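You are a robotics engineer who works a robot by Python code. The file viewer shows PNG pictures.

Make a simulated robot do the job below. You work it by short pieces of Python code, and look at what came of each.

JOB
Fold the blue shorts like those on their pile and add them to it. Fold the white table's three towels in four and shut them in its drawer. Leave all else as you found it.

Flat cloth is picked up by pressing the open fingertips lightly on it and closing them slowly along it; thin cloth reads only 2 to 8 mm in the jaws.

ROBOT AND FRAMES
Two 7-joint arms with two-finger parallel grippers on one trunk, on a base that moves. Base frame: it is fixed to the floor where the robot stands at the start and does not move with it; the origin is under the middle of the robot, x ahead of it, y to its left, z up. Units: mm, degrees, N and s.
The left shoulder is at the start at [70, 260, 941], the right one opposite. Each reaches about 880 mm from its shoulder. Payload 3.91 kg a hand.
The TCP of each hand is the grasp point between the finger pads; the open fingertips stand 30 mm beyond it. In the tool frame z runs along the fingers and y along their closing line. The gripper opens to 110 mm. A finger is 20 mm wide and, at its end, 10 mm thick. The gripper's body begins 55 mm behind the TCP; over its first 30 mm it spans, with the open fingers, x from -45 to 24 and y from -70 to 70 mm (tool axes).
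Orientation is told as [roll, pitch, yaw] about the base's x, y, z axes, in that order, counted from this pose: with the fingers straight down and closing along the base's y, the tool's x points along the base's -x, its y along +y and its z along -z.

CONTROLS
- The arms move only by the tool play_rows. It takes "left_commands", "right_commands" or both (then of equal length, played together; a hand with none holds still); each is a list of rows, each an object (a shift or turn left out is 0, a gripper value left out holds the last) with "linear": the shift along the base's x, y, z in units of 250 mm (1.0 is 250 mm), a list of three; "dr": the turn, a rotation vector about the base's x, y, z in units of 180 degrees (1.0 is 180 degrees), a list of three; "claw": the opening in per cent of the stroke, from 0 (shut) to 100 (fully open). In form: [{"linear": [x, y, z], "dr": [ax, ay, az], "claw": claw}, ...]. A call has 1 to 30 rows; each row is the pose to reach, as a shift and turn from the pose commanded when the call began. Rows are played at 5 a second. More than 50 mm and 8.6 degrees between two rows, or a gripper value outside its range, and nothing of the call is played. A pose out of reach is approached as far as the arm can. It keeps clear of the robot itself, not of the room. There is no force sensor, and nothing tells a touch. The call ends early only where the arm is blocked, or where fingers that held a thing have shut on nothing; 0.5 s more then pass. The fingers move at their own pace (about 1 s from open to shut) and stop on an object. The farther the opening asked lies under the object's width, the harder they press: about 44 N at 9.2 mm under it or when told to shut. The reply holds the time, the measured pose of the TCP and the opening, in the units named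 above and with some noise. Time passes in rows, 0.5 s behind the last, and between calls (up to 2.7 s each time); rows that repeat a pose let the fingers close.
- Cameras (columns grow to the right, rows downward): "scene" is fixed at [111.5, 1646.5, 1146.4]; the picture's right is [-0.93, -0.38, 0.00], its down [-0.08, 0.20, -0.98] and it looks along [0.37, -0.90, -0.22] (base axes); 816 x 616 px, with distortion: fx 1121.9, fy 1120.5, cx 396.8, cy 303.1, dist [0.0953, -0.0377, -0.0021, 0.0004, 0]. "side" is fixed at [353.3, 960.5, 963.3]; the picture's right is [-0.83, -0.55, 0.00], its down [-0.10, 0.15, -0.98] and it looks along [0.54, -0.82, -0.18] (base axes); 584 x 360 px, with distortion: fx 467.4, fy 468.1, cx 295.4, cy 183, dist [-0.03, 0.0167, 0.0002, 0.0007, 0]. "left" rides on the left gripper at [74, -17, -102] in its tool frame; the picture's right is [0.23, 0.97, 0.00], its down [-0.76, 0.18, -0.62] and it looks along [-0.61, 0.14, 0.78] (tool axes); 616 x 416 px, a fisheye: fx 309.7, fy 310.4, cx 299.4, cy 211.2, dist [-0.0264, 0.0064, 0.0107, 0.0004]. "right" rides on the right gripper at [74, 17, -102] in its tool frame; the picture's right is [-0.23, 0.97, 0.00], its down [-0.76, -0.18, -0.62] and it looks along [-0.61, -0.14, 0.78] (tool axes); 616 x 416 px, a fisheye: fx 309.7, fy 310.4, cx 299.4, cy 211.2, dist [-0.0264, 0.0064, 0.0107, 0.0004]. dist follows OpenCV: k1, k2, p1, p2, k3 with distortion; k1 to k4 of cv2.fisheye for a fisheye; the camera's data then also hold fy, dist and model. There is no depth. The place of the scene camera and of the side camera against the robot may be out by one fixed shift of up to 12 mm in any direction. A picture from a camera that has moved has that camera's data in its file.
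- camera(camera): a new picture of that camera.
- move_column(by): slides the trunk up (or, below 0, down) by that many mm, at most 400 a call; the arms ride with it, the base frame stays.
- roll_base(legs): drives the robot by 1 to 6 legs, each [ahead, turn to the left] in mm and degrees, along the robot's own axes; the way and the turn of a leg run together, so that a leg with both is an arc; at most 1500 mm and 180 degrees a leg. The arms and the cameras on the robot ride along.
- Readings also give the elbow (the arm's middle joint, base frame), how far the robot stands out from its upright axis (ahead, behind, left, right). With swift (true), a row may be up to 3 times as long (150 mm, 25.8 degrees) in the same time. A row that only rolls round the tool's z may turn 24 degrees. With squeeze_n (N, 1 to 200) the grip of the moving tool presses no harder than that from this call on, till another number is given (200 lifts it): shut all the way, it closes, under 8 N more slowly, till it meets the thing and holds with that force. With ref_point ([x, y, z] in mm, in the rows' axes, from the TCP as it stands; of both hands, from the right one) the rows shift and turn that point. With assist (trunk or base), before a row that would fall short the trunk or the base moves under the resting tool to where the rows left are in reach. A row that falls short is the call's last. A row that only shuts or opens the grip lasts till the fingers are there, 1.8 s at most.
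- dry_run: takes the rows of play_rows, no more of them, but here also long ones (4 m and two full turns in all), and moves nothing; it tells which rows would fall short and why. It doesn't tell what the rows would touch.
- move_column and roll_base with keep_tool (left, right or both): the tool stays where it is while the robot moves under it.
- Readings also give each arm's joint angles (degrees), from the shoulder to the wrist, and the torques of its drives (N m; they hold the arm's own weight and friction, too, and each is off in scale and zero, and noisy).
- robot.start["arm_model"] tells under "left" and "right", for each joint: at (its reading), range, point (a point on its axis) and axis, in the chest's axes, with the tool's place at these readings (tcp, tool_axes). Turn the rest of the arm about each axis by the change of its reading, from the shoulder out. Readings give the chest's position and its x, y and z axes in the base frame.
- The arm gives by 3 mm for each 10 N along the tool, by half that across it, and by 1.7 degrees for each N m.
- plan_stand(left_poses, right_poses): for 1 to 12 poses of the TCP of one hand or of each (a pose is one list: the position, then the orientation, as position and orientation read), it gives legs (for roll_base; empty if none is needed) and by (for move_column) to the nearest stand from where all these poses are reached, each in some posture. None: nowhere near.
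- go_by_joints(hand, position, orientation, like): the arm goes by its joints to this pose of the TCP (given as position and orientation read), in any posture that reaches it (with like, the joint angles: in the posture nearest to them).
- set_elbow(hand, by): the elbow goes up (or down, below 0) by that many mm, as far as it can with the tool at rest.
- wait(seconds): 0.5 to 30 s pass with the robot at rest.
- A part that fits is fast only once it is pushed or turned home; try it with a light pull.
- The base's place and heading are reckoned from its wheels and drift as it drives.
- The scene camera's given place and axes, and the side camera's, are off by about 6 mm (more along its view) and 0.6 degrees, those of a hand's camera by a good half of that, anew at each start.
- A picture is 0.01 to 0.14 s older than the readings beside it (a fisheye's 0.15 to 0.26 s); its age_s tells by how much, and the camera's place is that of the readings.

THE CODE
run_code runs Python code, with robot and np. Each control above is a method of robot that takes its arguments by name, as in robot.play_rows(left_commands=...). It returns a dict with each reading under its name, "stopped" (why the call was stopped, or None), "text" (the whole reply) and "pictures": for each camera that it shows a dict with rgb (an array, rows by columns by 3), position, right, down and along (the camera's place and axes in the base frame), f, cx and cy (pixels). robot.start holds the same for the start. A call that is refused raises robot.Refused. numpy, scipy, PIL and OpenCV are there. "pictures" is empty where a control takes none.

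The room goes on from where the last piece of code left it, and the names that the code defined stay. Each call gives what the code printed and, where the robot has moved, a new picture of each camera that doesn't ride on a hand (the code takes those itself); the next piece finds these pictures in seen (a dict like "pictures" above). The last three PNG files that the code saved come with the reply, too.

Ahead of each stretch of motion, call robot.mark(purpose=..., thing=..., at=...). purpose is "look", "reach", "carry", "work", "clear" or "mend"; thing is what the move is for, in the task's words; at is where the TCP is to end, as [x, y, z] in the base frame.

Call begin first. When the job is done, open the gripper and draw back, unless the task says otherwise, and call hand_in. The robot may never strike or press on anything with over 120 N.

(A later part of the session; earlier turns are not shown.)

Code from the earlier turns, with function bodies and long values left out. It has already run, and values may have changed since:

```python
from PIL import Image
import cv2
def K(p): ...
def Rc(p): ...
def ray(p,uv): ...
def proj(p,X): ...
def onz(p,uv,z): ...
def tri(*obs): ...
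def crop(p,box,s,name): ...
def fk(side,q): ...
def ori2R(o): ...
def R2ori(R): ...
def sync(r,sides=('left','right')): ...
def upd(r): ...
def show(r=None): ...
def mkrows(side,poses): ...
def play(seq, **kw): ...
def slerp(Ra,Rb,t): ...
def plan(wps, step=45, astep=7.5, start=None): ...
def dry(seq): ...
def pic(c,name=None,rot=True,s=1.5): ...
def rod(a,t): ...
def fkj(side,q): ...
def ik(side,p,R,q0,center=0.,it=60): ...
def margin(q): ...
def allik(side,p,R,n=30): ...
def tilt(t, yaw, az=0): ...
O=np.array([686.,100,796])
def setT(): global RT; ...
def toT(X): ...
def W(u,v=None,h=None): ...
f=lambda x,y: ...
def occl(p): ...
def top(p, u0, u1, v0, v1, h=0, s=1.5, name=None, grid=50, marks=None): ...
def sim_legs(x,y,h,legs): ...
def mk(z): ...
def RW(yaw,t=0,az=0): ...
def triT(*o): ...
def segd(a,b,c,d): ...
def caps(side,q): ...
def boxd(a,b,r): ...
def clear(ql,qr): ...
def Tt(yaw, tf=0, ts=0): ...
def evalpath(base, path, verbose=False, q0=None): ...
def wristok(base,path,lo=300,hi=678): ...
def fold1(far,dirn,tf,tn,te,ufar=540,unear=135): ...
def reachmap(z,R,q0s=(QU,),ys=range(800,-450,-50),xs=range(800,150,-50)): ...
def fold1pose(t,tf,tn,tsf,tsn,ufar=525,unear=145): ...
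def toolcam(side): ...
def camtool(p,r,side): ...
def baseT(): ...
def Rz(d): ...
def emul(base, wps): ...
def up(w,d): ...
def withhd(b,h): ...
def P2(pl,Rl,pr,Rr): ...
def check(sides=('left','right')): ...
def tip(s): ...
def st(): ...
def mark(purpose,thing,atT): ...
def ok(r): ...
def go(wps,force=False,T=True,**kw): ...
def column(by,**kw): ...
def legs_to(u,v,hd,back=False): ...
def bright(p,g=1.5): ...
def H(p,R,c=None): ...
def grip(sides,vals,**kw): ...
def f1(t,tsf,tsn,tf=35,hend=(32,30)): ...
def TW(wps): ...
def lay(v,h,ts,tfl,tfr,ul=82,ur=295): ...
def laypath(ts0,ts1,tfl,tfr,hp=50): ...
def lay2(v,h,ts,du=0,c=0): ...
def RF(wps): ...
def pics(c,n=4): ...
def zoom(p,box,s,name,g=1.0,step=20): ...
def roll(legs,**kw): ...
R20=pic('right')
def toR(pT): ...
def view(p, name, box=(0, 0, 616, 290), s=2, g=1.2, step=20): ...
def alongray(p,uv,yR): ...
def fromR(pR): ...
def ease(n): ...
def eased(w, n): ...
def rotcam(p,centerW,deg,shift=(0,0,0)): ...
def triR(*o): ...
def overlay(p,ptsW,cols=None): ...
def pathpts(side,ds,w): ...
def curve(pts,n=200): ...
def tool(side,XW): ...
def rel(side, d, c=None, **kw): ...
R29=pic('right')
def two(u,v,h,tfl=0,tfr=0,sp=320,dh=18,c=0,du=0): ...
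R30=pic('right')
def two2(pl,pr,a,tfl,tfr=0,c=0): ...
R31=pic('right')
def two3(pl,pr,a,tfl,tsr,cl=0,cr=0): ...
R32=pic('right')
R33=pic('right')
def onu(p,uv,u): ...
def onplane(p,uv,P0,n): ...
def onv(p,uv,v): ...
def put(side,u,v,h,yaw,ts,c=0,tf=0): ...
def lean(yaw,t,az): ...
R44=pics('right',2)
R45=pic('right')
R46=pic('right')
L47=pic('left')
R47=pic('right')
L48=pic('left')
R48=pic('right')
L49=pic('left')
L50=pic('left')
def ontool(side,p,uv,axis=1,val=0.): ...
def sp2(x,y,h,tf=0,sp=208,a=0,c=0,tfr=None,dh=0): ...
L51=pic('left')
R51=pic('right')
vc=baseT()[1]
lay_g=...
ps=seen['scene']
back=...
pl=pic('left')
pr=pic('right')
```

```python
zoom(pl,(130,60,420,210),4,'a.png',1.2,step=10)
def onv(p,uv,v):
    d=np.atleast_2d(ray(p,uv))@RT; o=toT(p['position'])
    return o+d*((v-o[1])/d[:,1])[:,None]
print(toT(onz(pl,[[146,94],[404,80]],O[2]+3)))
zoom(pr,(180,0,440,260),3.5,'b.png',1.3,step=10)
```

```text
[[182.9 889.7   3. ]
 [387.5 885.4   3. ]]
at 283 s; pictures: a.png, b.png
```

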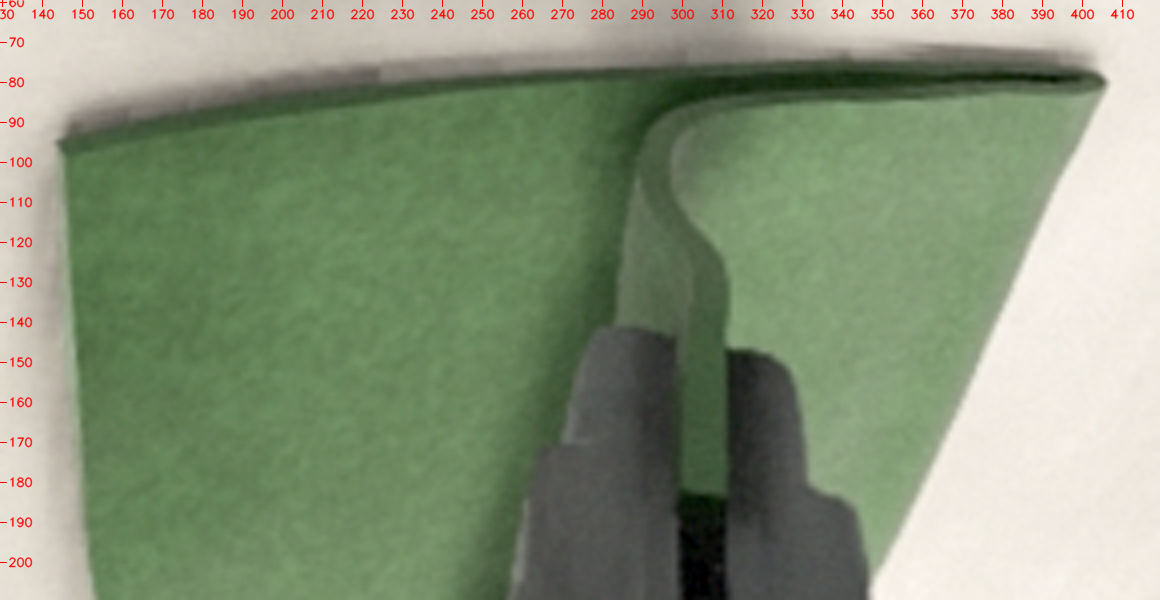

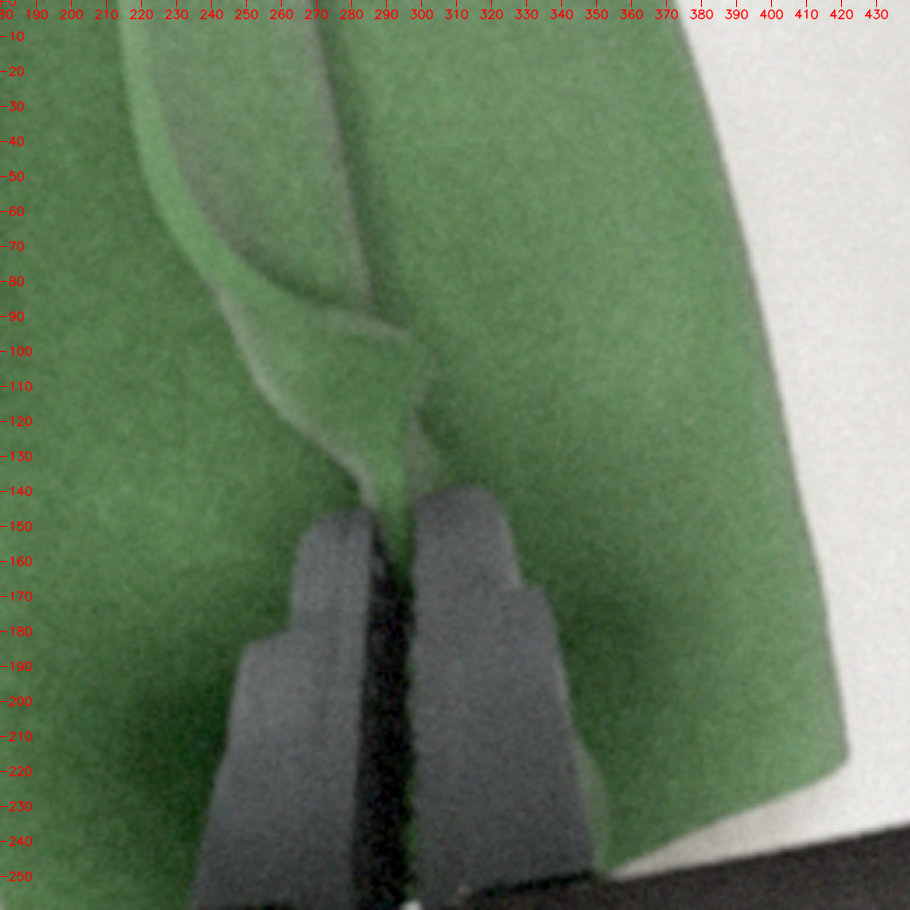

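```python
px=[[404,80],[380,81],[340,82],[310,85],[298,88],[293,97],[295,110],[302,120],[306,132],[305,160],[305,183]]
for v in (886,882,878):
    P=onv(pl,px,v);print(v,P[:,[0,2]].round(0).tolist(),np.cumsum(np.linalg.norm(np.diff(P,axis=0),axis=1)).round(0))
    print('  tool',np.round(tool('left',W(P[-1])),0),np.round(tool('left',W(P[-3])),0))
```

```text
886 [[386.0, 4.0], [349.0, 7.0], [306.0, 8.0], [278.0, 10.0], [267.0, 12.0], [257.0, 22.0], [250.0, 35.0], [248.0, 44.0], [243.0, 54.0], [231.0, 71.0], [223.0, 82.0]] [ 37.  80. 108. 119. 133. 148. 157. 167. 189. 203.]
  tool [ 14.  -1. -37.] [19. -1. -2.]
882 [[398.0, -3.0], [360.0, -1.0], [314.0, 0.0], [285.0, 3.0], [273.0, 5.0], [263.0, 16.0], [255.0, 29.0], [253.0, 39.0], [248.0, 49.0], [235.0, 67.0], [226.0, 79.0]] [ 39.  85. 114. 125. 140. 156. 166. 177. 199. 214.]
  tool [ 11.  -0. -32.] [16. -1.  5.]
878 [[411.0, -11.0], [370.0, -8.0], [322.0, -7.0], [292.0, -4.0], [279.0, -2.0], [268.0, 9.0], [260.0, 23.0], [258.0, 34.0], [253.0, 44.0], [239.0, 63.0], [230.0, 75.0]] [ 41.  89. 119. 132. 147. 164. 174. 186. 209. 225.]
  tool [  8.   1. -27.] [13.  0. 12.]
at 283 s; pictures: none, as the robot has not moved
```

```python
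G=dict(globals())
out=[]
for k,v in G.items():
    if isinstance(v,dict) and 'rgb' in v and 'position' in v:
        im=v['rgb'].astype(int);g=((im[...,1]>im[...,0]+15)&(im[...,1]>im[...,2]+15)).mean();o=((im[...,0]>im[...,2]+70)&(im[...,1]>im[...,2]+25)).mean()
        out.append((k,im.shape[1],round(g,3),round(o,3),toT(v['position']).round(0).tolist()))
for o in out: print(o)
```

```text
('p', 616, np.float64(0.008), np.float64(0.006), [29.0, 913.0, 356.0])
('S0', 816, np.float64(0.004), np.float64(0.014), [-773.0, 1454.0, 347.0])
('D0', 584, np.float64(0.003), np.float64(0.025), [-431.0, 812.0, 164.0])
('L0', 616, np.float64(0.002), np.float64(0.0), [-411.0, 307.0, 222.0])
('R0', 616, np.float64(0.002), np.float64(0.007), [-266.0, -88.0, 145.0])
('L1', 616, np.float64(0.023), np.float64(0.024), [-212.0, 231.0, 432.0])
('R1', 616, np.float64(0.002), np.float64(0.0), [-106.0, -469.0, 432.0])
('L2', 616, np.float64(0.004), np.float64(0.0), [172.0, 1325.0, 432.0])
('R2', 616, np.float64(0.002), np.float64(0.0), [189.0, 617.0, 432.0])
('L3', 616, np.float64(0.006), np.float64(0.006), [374.0, 1384.0, 433.0])
('S2', 816, np.float64(0.0), np.float64(0.0), [-773.0, 1454.0, 347.0])
('L4', 616, np.float64(0.008), np.float64(0.001), [515.0, 1043.0, 376.0])
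('R4', 616, np.float64(0.001), np.float64(0.0), [250.0, 1084.0, 356.0])
('L5', 616, np.float64(0.004), np.float64(0.0), [522.0, 1045.0, 159.0])
('R5', 616, np.float64(0.002), np.float64(0.0), [220.0, 1123.0, 135.0])
('L6', 616, np.float64(0.004), np.float64(0.0), [521.0, 1043.0, 159.0])
('R6', 616, np.float64(0.003), np.float64(0.0), [219.0, 1122.0, 135.0])
('L7', 616, np.float64(0.006), np.float64(0.0), [526.0, 931.0, 271.0])
('R7', 616, np.float64(0.002), np.float64(0.0), [226.0, 899.0, 327.0])
('L8', 616, np.float64(0.004), np.float64(0.0), [529.0, 746.0, 214.0])
('R8', 616, np.float64(0.002), np.float64(0.001), [233.0, 581.0, 199.0])
('L9', 616, np.float64(0.003), np.float64(0.0), [529.0, 718.0, 176.0])
('L10', 616, np.float64(0.006), np.float64(0.0), [515.0, 725.0, 205.0])
('R10', 616, np.float64(0.002), np.float64(0.052), [254.0, 547.0, 195.0])
('L11', 616, np.float64(0.004), np.float64(0.003), [336.0, 774.0, 343.0])
('R11', 616, np.float64(0.002), np.float64(0.0), [292.0, 537.0, 354.0])
('L12', 616, np.float64(0.003), np.float64(0.001), [326.0, 770.0, 138.0])
('R12', 616, np.float64(0.003), np.float64(0.0), [297.0, 557.0, 140.0])
('L13', 616, np.float64(0.004), np.float64(0.0), [326.0, 776.0, 464.0])
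('R13', 616, np.float64(0.002), np.float64(0.0), [296.0, 563.0, 464.0])
('L14', 616, np.float64(0.004), np.float64(0.003), [137.0, 1465.0, 450.0])
('R14', 616, np.float64(0.002), np.float64(0.004), [348.0, 1439.0, 437.0])
('L15', 616, np.float64(0.004), np.float64(0.0), [153.0, 1239.0, 212.0])
('R15', 616, np.float64(0.002), np.float64(0.0), [362.0, 1203.0, 200.0])
('L16', 616, np.float64(0.003), np.float64(0.0), [217.0, 1228.0, 365.0])
('R16', 616, np.float64(0.002), np.float64(0.0), [396.0, 1147.0, 356.0])
('L17', 616, np.float64(0.008), np.float64(0.002), [418.0, 764.0, 429.0])
('R17', 616, np.float64(0.018), np.float64(0.03), [180.0, 237.0, 430.0])
('R18', 616, np.float64(0.024), np.float64(0.094), [10.0, 357.0, 264.0])
('R19', 616, np.float64(0.002), np.float64(0.228), [22.0, 346.0, 138.0])
('R20', 616, np.float64(0.002), np.float64(0.223), [25.0, 345.0, 138.0])
('L21', 616, np.float64(0.008), np.float64(0.006), [389.0, 898.0, 356.0])
('R21', 616, np.float64(0.002), np.float64(0.041), [159.0, 403.0, 671.0])
('L21b', 616, np.float64(0.009), np.float64(0.014), [389.0, 898.0, 356.0])
('L22', 616, np.float64(0.007), np.float64(0.015), [354.0, 825.0, 220.0])
('R22', 616, np.float64(0.002), np.float64(0.027), [254.0, 427.0, 671.0])
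('L22b', 616, np.float64(0.007), np.float64(0.015), [354.0, 825.0, 220.0])
('L21r', 616, np.float64(0.008), np.float64(0.006), [-194.0, 739.0, 356.0])
('S22', 816, np.float64(0.0), np.float64(0.003), [-773.0, 1454.0, 347.0])
('L23', 616, np.float64(0.008), np.float64(0.031), [172.0, 732.0, 171.0])
('L24', 616, np.float64(0.007), np.float64(0.025), [154.0, 643.0, 162.0])
('L25', 616, np.float64(0.008), np.float64(0.012), [154.0, 643.0, 161.0])
('L26', 616, np.float64(0.005), np.float64(0.013), [226.0, 716.0, 169.0])
('L23r', 616, np.float64(0.008), np.float64(0.031), [325.0, 697.0, 171.0])
('L22r', 616, np.float64(0.007), np.float64(0.015), [528.0, 669.0, 220.0])
('L21s', 616, np.float64(0.008), np.float64(0.006), [29.0, 913.0, 356.0])
('L27', 616, np.float64(0.006), np.float64(0.008), [216.0, 651.0, 158.0])
('L28', 616, np.float64(0.006), np.float64(0.004), [216.0, 651.0, 158.0])
('L29', 616, np.float64(0.005), np.float64(0.001), [92.0, 1027.0, 517.0])
('R29', 616, np.float64(0.002), np.float64(0.062), [186.0, 620.0, 537.0])
('L30', 616, np.float64(0.004), np.float64(0.147), [329.0, 1074.0, 228.0])
('R30', 616, np.float64(0.002), np.float64(0.13), [461.0, 666.0, 255.0])
('L31', 616, np.float64(0.004), np.float64(0.056), [94.0, 1030.0, 132.0])
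('R31', 616, np.float64(0.002), np.float64(0.249), [310.0, 649.0, 174.0])
('L32', 616, np.float64(0.004), np.float64(0.029), [74.0, 1027.0, 105.0])
('R32', 616, np.float64(0.009), np.float64(0.155), [277.0, 722.0, 140.0])
('L33', 616, np.float64(0.004), np.float64(0.109), [153.0, 1011.0, 297.0])
('R33', 616, np.float64(0.007), np.float64(0.169), [355.0, 684.0, 303.0])
('L34', 616, np.float64(0.004), np.float64(0.345), [326.0, 823.0, 192.0])
('L35', 616, np.float64(0.003), np.float64(0.373), [326.0, 829.0, 140.0])
('L36', 616, np.float64(0.008), np.float64(0.012), [299.0, 889.0, 402.0])
('R36', 616, np.float64(0.002), np.float64(0.046), [247.0, 402.0, 333.0])
('R37', 616, np.float64(0.005), np.float64(0.033), [-247.0, 230.0, -22.0])
('L37', 616, np.float64(0.004), np.float64(0.03), [158.0, 380.0, 423.0])
('L38', 616, np.float64(0.004), np.float64(0.03), [158.0, 379.0, 422.0])
('L39', 616, np.float64(0.004), np.float64(0.033), [158.0, 380.0, 422.0])
('D39', 584, np.float64(0.008), np.float64(0.04), [-431.0, 812.0, 164.0])
('L40', 616, np.float64(0.009), np.float64(0.047), [-155.0, 464.0, 332.0])
('R40', 616, np.float64(0.009), np.float64(0.003), [-522.0, 156.0, 295.0])
('L41', 616, np.float64(0.003), np.float64(0.151), [-159.0, 272.0, 19.0])
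('R41', 616, np.float64(0.009), np.float64(0.015), [-522.0, 156.0, 295.0])
('L42', 616, np.float64(0.01), np.float64(0.07), [-150.0, 321.0, 263.0])
('R42', 616, np.float64(0.009), np.float64(0.02), [-522.0, 157.0, 295.0])
('R43', 616, np.float64(0.087), np.float64(0.0), [230.0, 54.0, 336.0])
('R44', 616, np.float64(0.186), np.float64(0.0), [237.0, 26.0, 180.0])
('R45', 616, np.float64(0.206), np.float64(0.0), [238.0, 26.0, 154.0])
('R46', 616, np.float64(0.184), np.float64(0.0), [238.0, 27.0, 154.0])
('L47', 616, np.float64(0.047), np.float64(0.0), [404.0, 817.0, 346.0])
('R47', 616, np.float64(0.018), np.float64(0.008), [234.0, 440.0, 663.0])
('L48', 616, np.float64(0.049), np.float64(0.0), [231.0, 647.0, 279.0])
('R48', 616, np.float64(0.014), np.float64(0.007), [237.0, 370.0, 663.0])
('L49', 616, np.float64(0.022), np.float64(0.0), [208.0, 556.0, 269.0])
('L50', 616, np.float64(0.041), np.float64(0.0), [208.0, 556.0, 270.0])
('L51', 616, np.float64(0.005), np.float64(0.009), [100.0, 958.0, 601.0])
('R51', 616, np.float64(0.032), np.float64(0.0), [137.0, 656.0, 632.0])
('pl', 616, np.float64(0.1), np.float64(0.0), [158.0, 959.0, 140.0])
('pr', 616, np.float64(0.194), np.float64(0.0), [168.0, 653.0, 186.0])
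('ps', 816, np.float64(0.0), np.float64(0.0), [-773.0, 1454.0, 347.0])
at 283 s; pictures: none, as the robot has not moved
```

```python
def sheet(ps,name,box=(120,0,500,290),s=1.3,g=1.3,cols=3):
    ims=[cv2.resize(np.ascontiguousarray(bright(p,g)['rgb'][box[1]:box[3],box[0]:box[2]][::-1,::-1]),None,fx=s,fy=s,interpolation=cv2.INTER_CUBIC) for p in ps]
    while len(ims)%cols: ims.append(np.zeros_like(ims[0]))
    Image.fromarray(np.vstack([np.hstack(ims[i:i+cols]) for i in range(0,len(ims),cols)])).save(name)
L52,R52=pl,pr
sheet([R29,R30,R31,R32,R33,R20],'a.png')
sheet([R44,R45,R46,R47,R48,R51],'b.png')
sheet([L47,L48],'c.png',(0,0,616,290),1.3,1.2,1)
```

```text
at 283 s; pictures: a.png, b.png, c.png
```

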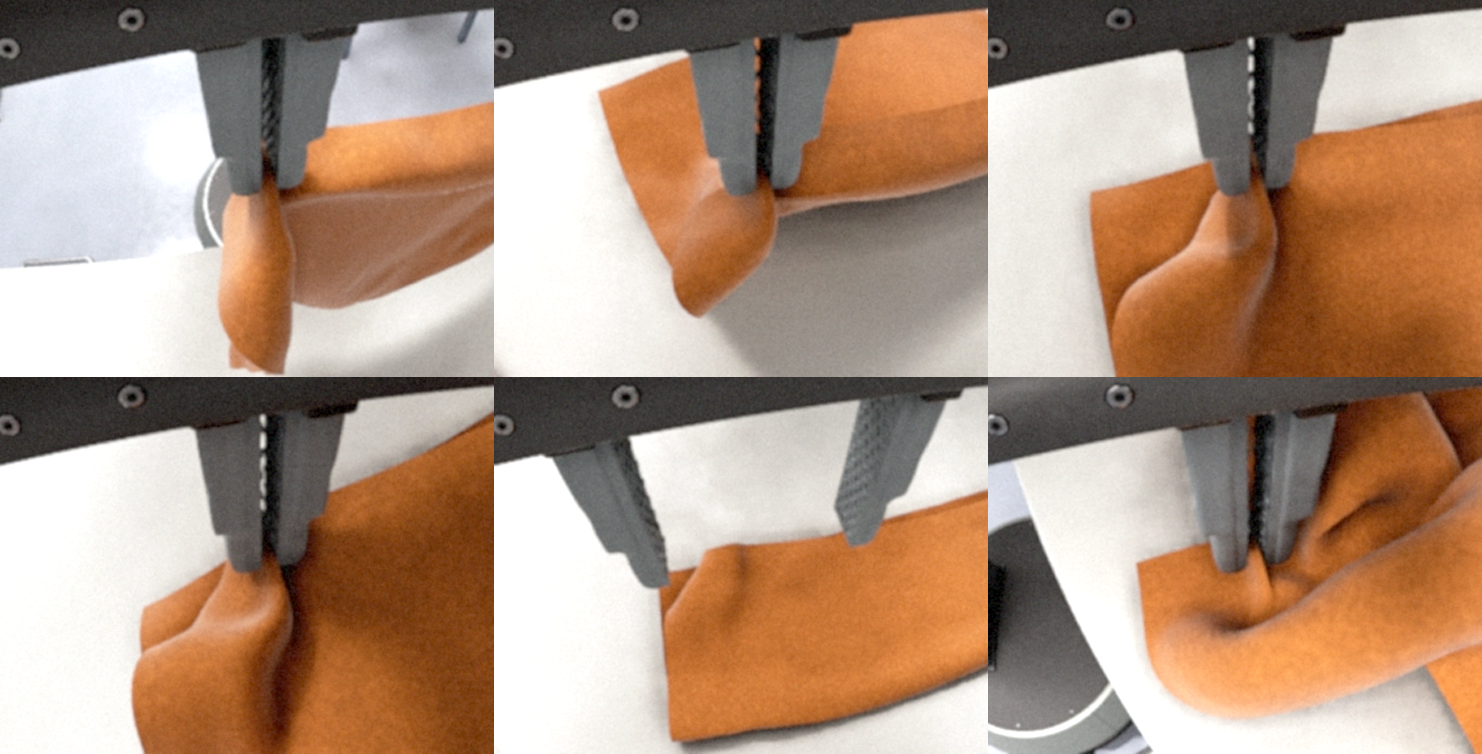

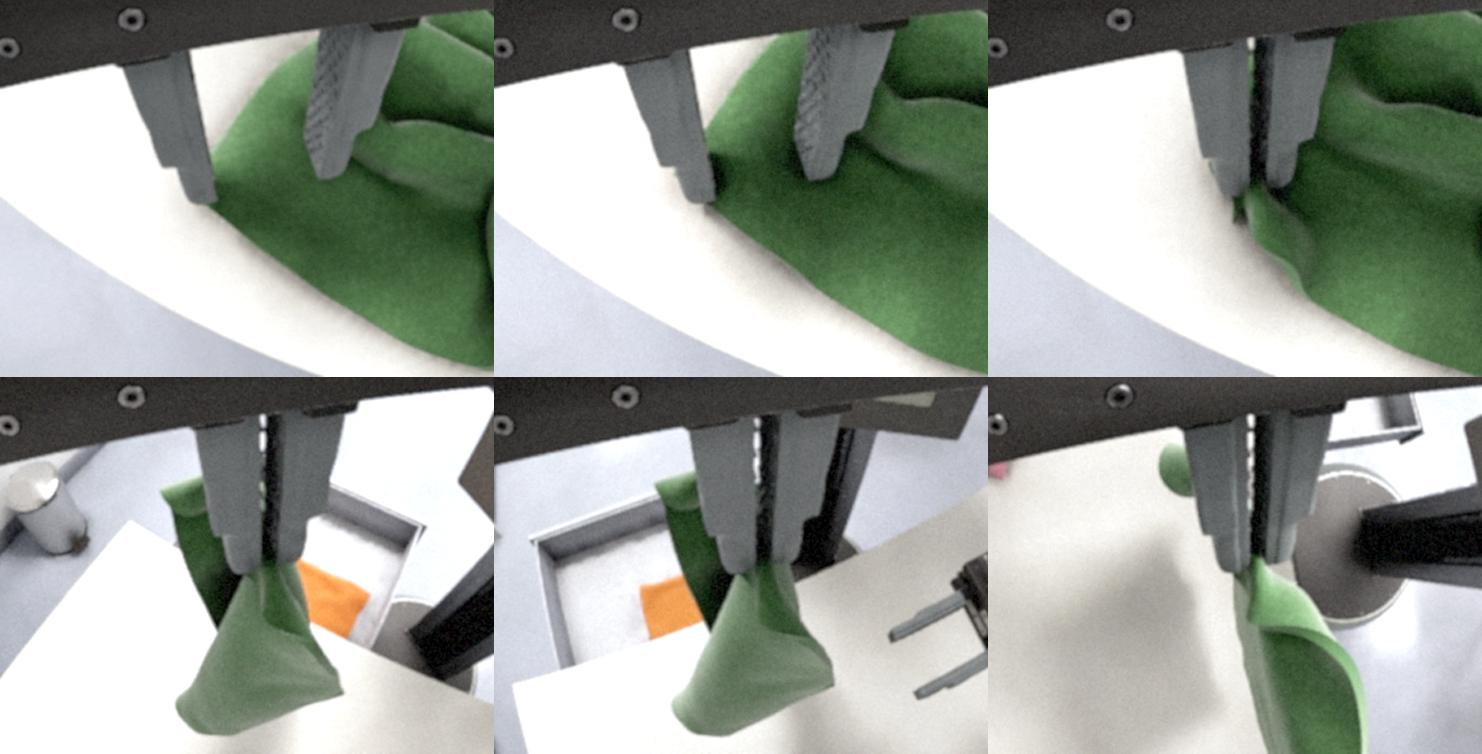

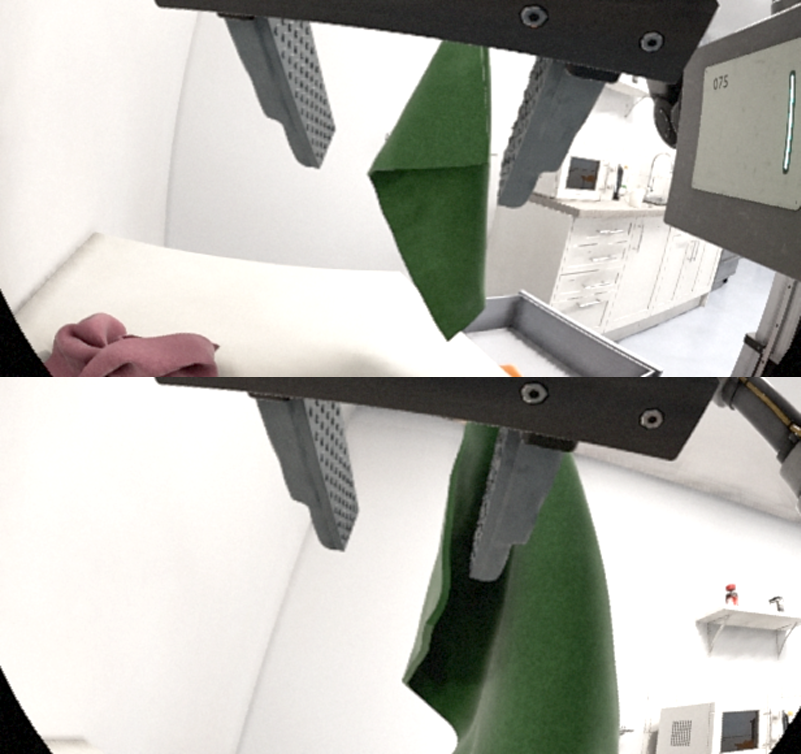

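```python
def tipof(p,side):
    # tool tip from the camera data of a picture
    c=np.array([74,17 if side=='right' else -17,-102.]);sg=-1 if side=='right' else 1
    Mt=np.array([[0.23*sg,0.97,0],[-0.76,0.18*sg,-0.62],[-0.61,0.14*sg,0.78]]).T
    U,_,Vt=np.linalg.svd(Mt);Mt=U@Vt
    Mw=np.array([p['right'],p['down'],p['along']]).T
    R=Mw@Mt.T
    return np.array(p['position'])+R@(np.array([0,0,30])-c),R
P47,_=tipof(R47,'right');print(toT(P47))
B,e=tri((L47,(331.4,156)),(R47,(237,47.7)));print(toT(B),e,np.linalg.norm(B-P47))
zoom(R52,(230,60,380,270),5,'a.png',1.5,step=10)
zoom(R51,(200,40,390,270),4.5,'b.png',1.3,step=10)
zoom(R46,(230,40,380,200),6,'c.png',1.5,step=10)
```

```text
[168.4 402.5 530.9]
[214.1 459.5 301.9] [46.1, 53.5] 240.32245195941587
at 283 s; pictures: a.png, b.png, c.png
```

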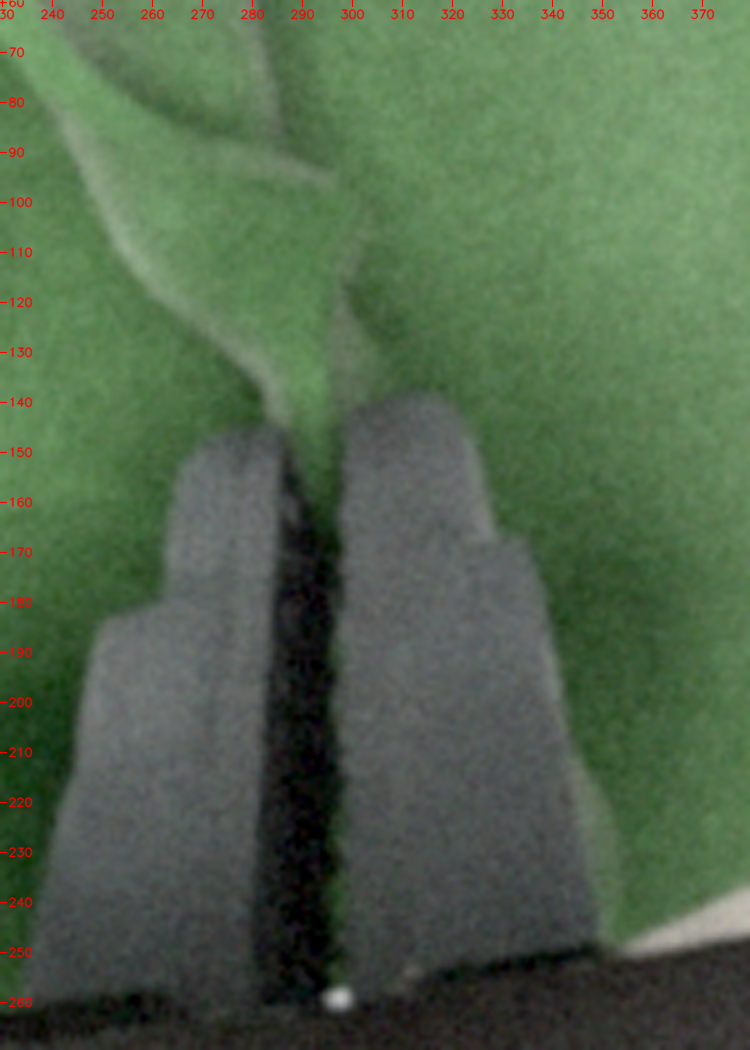

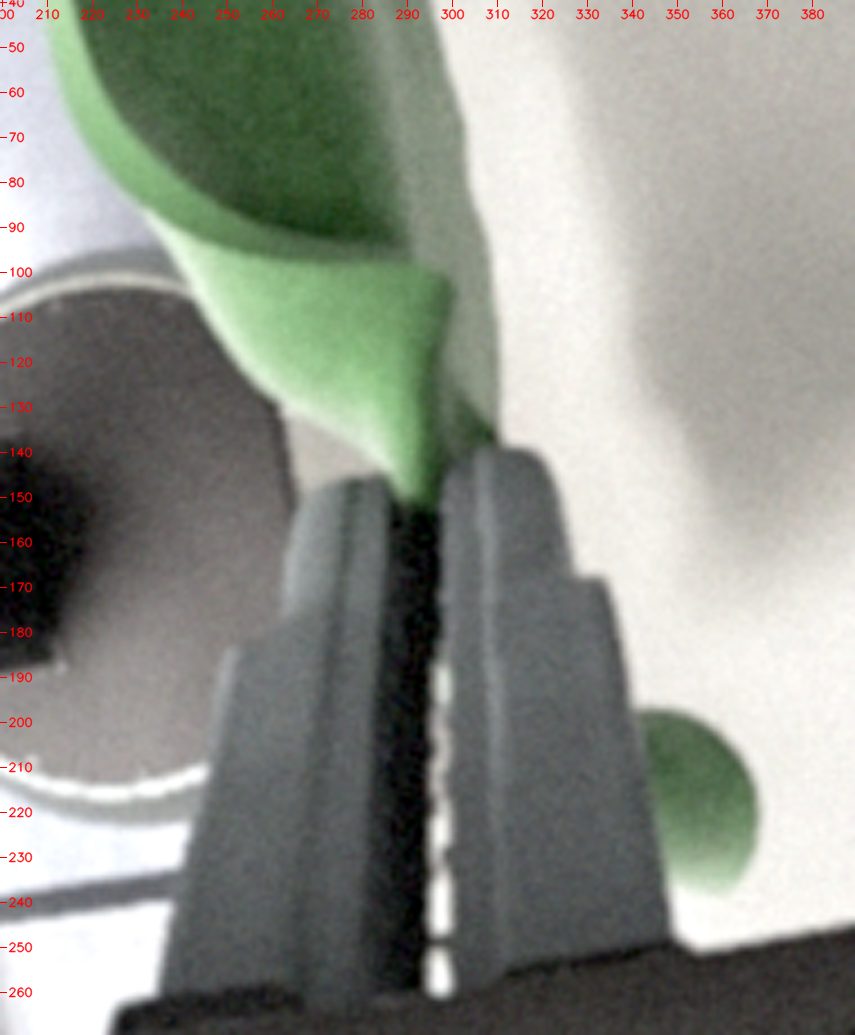

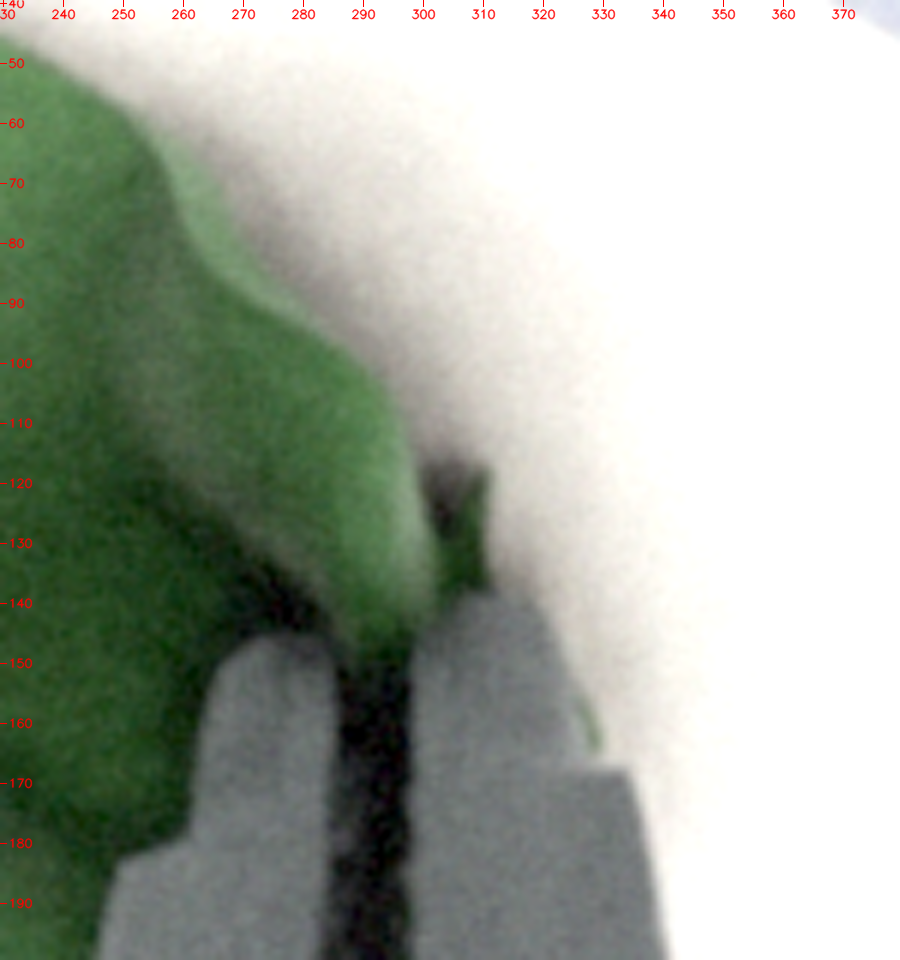

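```python
P48,_=tipof(R48,'right');print(toT(P48))
B,e=tri((L48,(306,56)),(R48,(240,54)));print(toT(B),e,np.linalg.norm(B-P48))
for nm,p in(('L49',L49),('L50',L50)):
    P,R=tipof(p,'left');print(nm,toT(P),np.linalg.norm(P-P48))
view(L51,'a.png',(100,0,500,290),2.5);view(L50,'b.png',(100,0,500,290),2.5);view(R51,'c.png',(100,0,500,290),2.5)
```

```text
[168.7 401.9 531. ]
[216.6 459.2 289.2] [4.0, 1.9] 253.06229650598485
L49 [208.4 415.7 328.2] 207.0646494775821
L50 [208.3 415.8 328.6] 206.6567865551855
at 283 s; pictures: a.png, b.png, c.png
```

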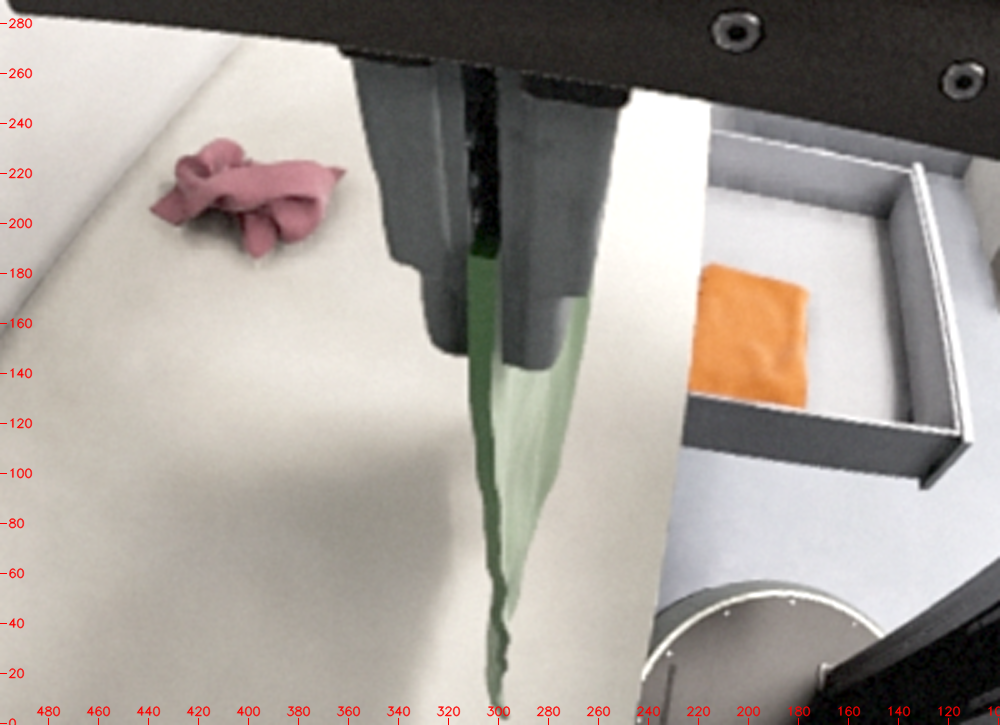

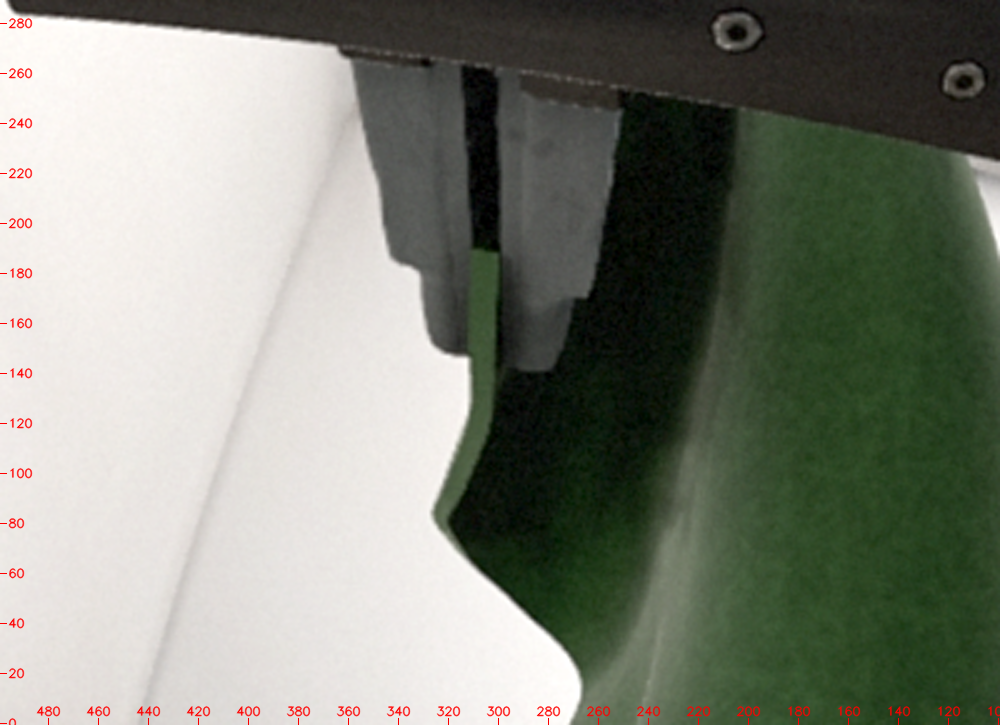

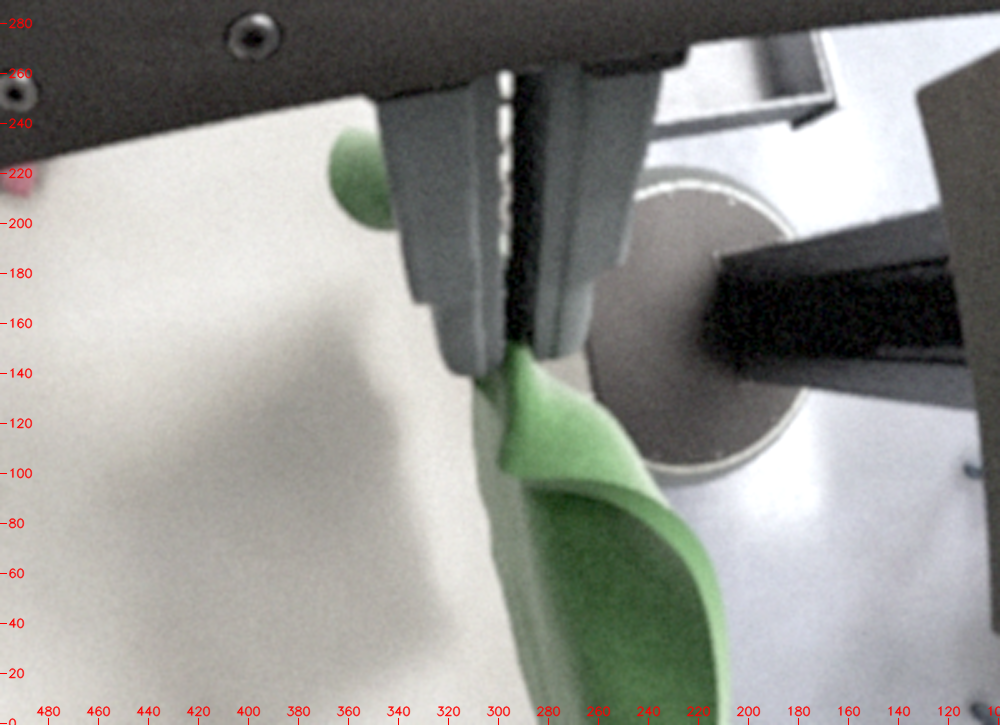

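```python
land=[dict(sp2(224,vc,30,38,sp=212),step=18),dict(sp2(214,vc,17,38,sp=212),step=10)]
mark('work','green towel',[196,vc,40])
r=go(land)
R53=pic('right');L53=pic('left')
out=[dict(sp2(213,vc,20,38,sp=212,c=16),n=2),dict(sp2(212,vc,21,38,sp=212,c=16),n=1),dict(sp2(178,vc,44,29,sp=222,c=20),step=14),dict(sp2(205,vc,150,12,sp=260,c=45),step=40)]
print(dry(plan(TW(out))).get('text'))
sheet([L53,R53],'a.png',(100,0,500,290),1.8,1.3,2);st()
```

```text
4 rows; every row is in reach
9 rows; every row is in reach
every row is in reach
t 284.2 baseT [-300.1  761.1    0.2  445.9] stopped None
  left tip [213.6 866.6  17.4] w 2.8 q [  83.   17. -124.  115.  -48.  -58.   84.] tq [25.41, 0.45, 6.43, 2.07, -0.05, -0.85, -0.18]
  right tip [213.9 655.5  17.7] w 4.2 q [  74.   38. -124.  114.    3.  -38. -152.] tq [18.72, 4.18, 6.94, -0.46, 1.13, -0.14, 0.08]
at 284 s; pictures: scene, side, a.png
```

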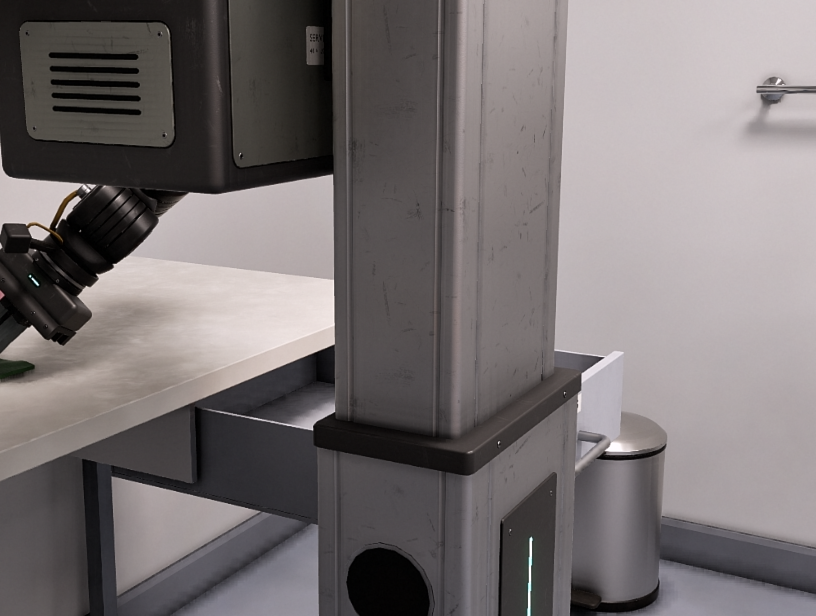

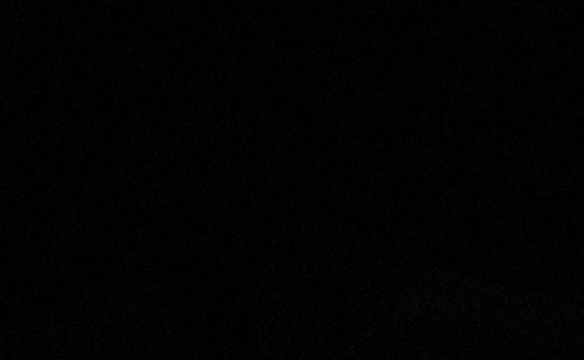

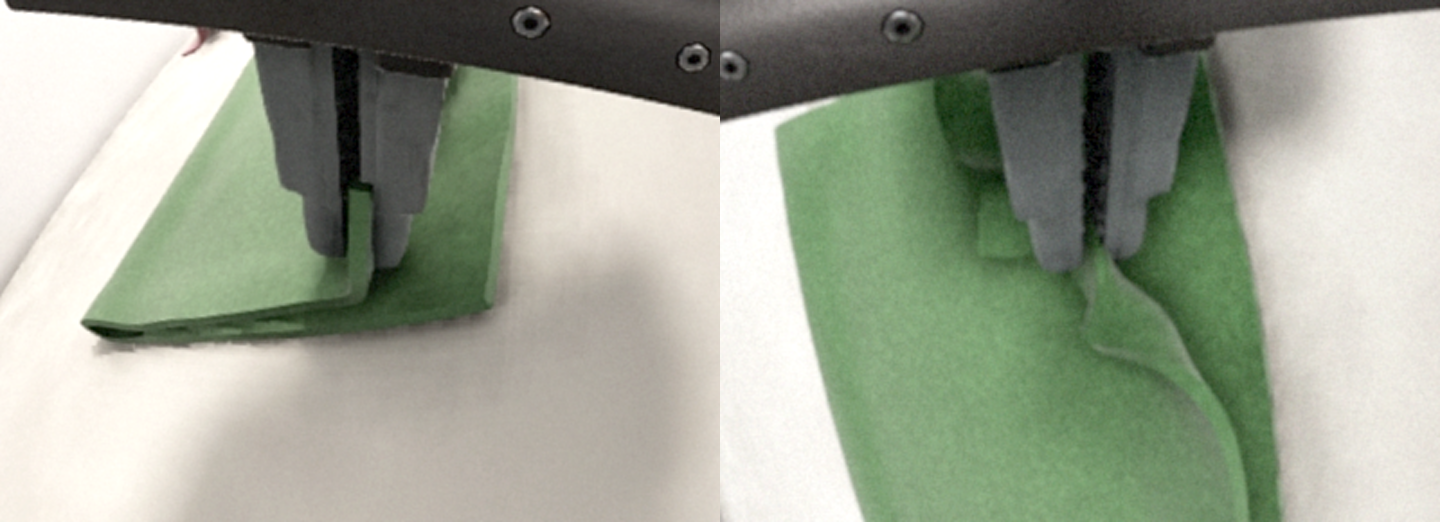

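```python
view(R53,'a.png',(200,40,440,280),4,1.5,step=10)
top(R53,150,330,560,740,14,5,'b.png',grid=20)
print(toT(R53['position']))
```

```text
[134.6 653.  147.7]
at 284 s; pictures: a.png, b.png
```

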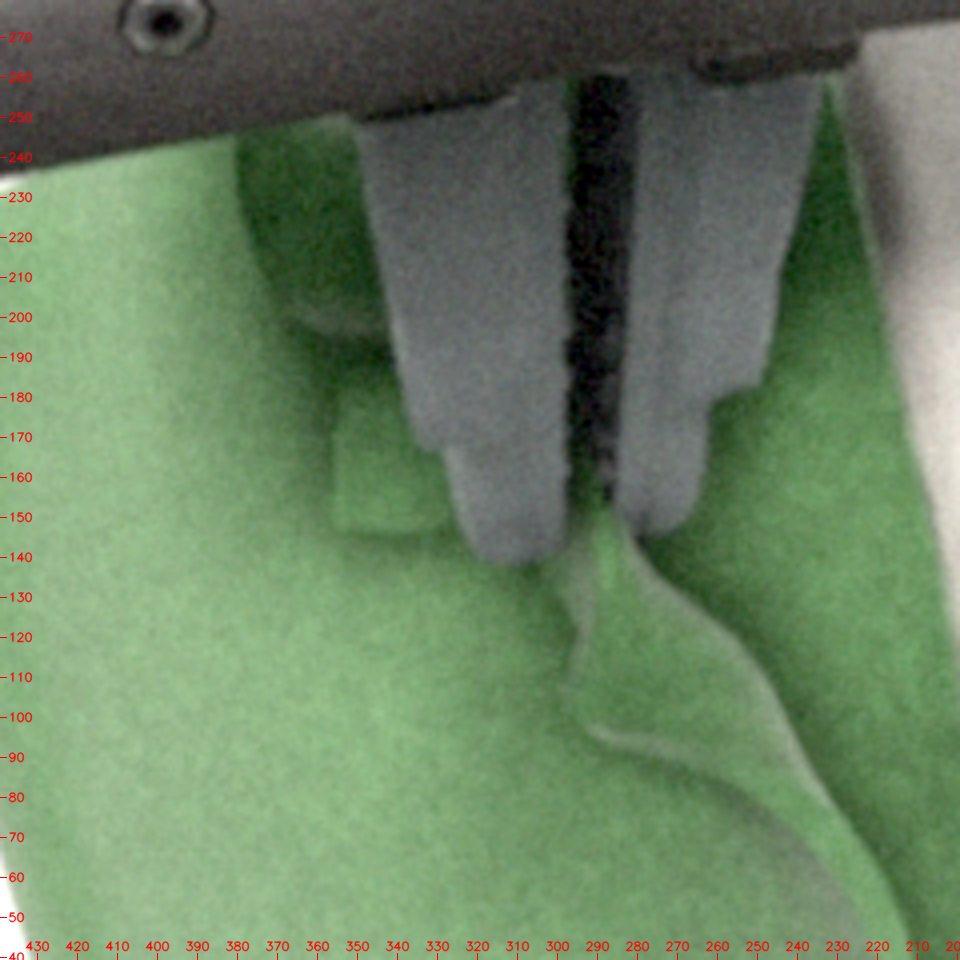

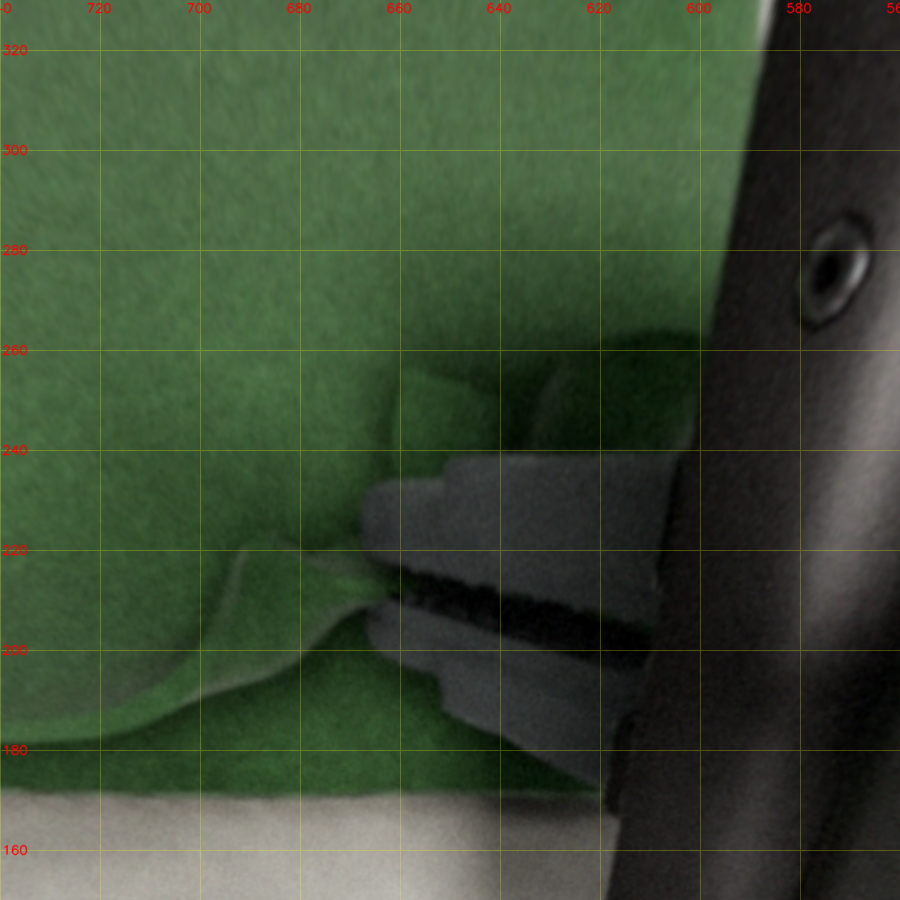

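```python
out=[dict(sp2(212,vc,20,38,sp=212,c=16),n=2),dict(sp2(211,vc,21,38,sp=212,c=16),n=1),dict(sp2(178,vc,44,29,sp=222,c=20),step=14),
 {'left':H([190,890,110],Tt(-90,14,-8),30),'right':H([200,645,100],Tt(258,14,14),20),'step':30},
 {'left':H([215,930,200],Tt(-90,0,-22),40),'right':H([255,660,130],Tt(228,0,0),12),'step':35}]
mark('clear','green towel',[255,660,160])
r=go(out);st()
L54=pic('left');R54=pic('right')
top(L54,120,440,560,920,10,2.4,'a.png');top(R54,130,330,540,740,12,4.5,'b.png',grid=20);view(R54,'c.png',(100,0,500,290),2.5)
```

```text
15 rows; every row is in reach
t 288.1 baseT [-299.9  761.9    0.2  445.9] stopped None
  left tip [215.5 930.8 200.3] w 44.8 q [ 105.   38. -108.  108.  -56.   16.   73.] tq [25.46, -3.08, 9.05, -1.43, 0.96, -0.07, -0.2]
  right tip [255.1 660.2 129.6] w 12.2 q [ 104.    9. -120.   88.  -62.   15.  -58.] tq [24.92, 2.5, 7.56, -5.07, 0.03, -0.01, 0.16]
at 288 s; pictures: scene, side, a.png, b.png, c.png
```

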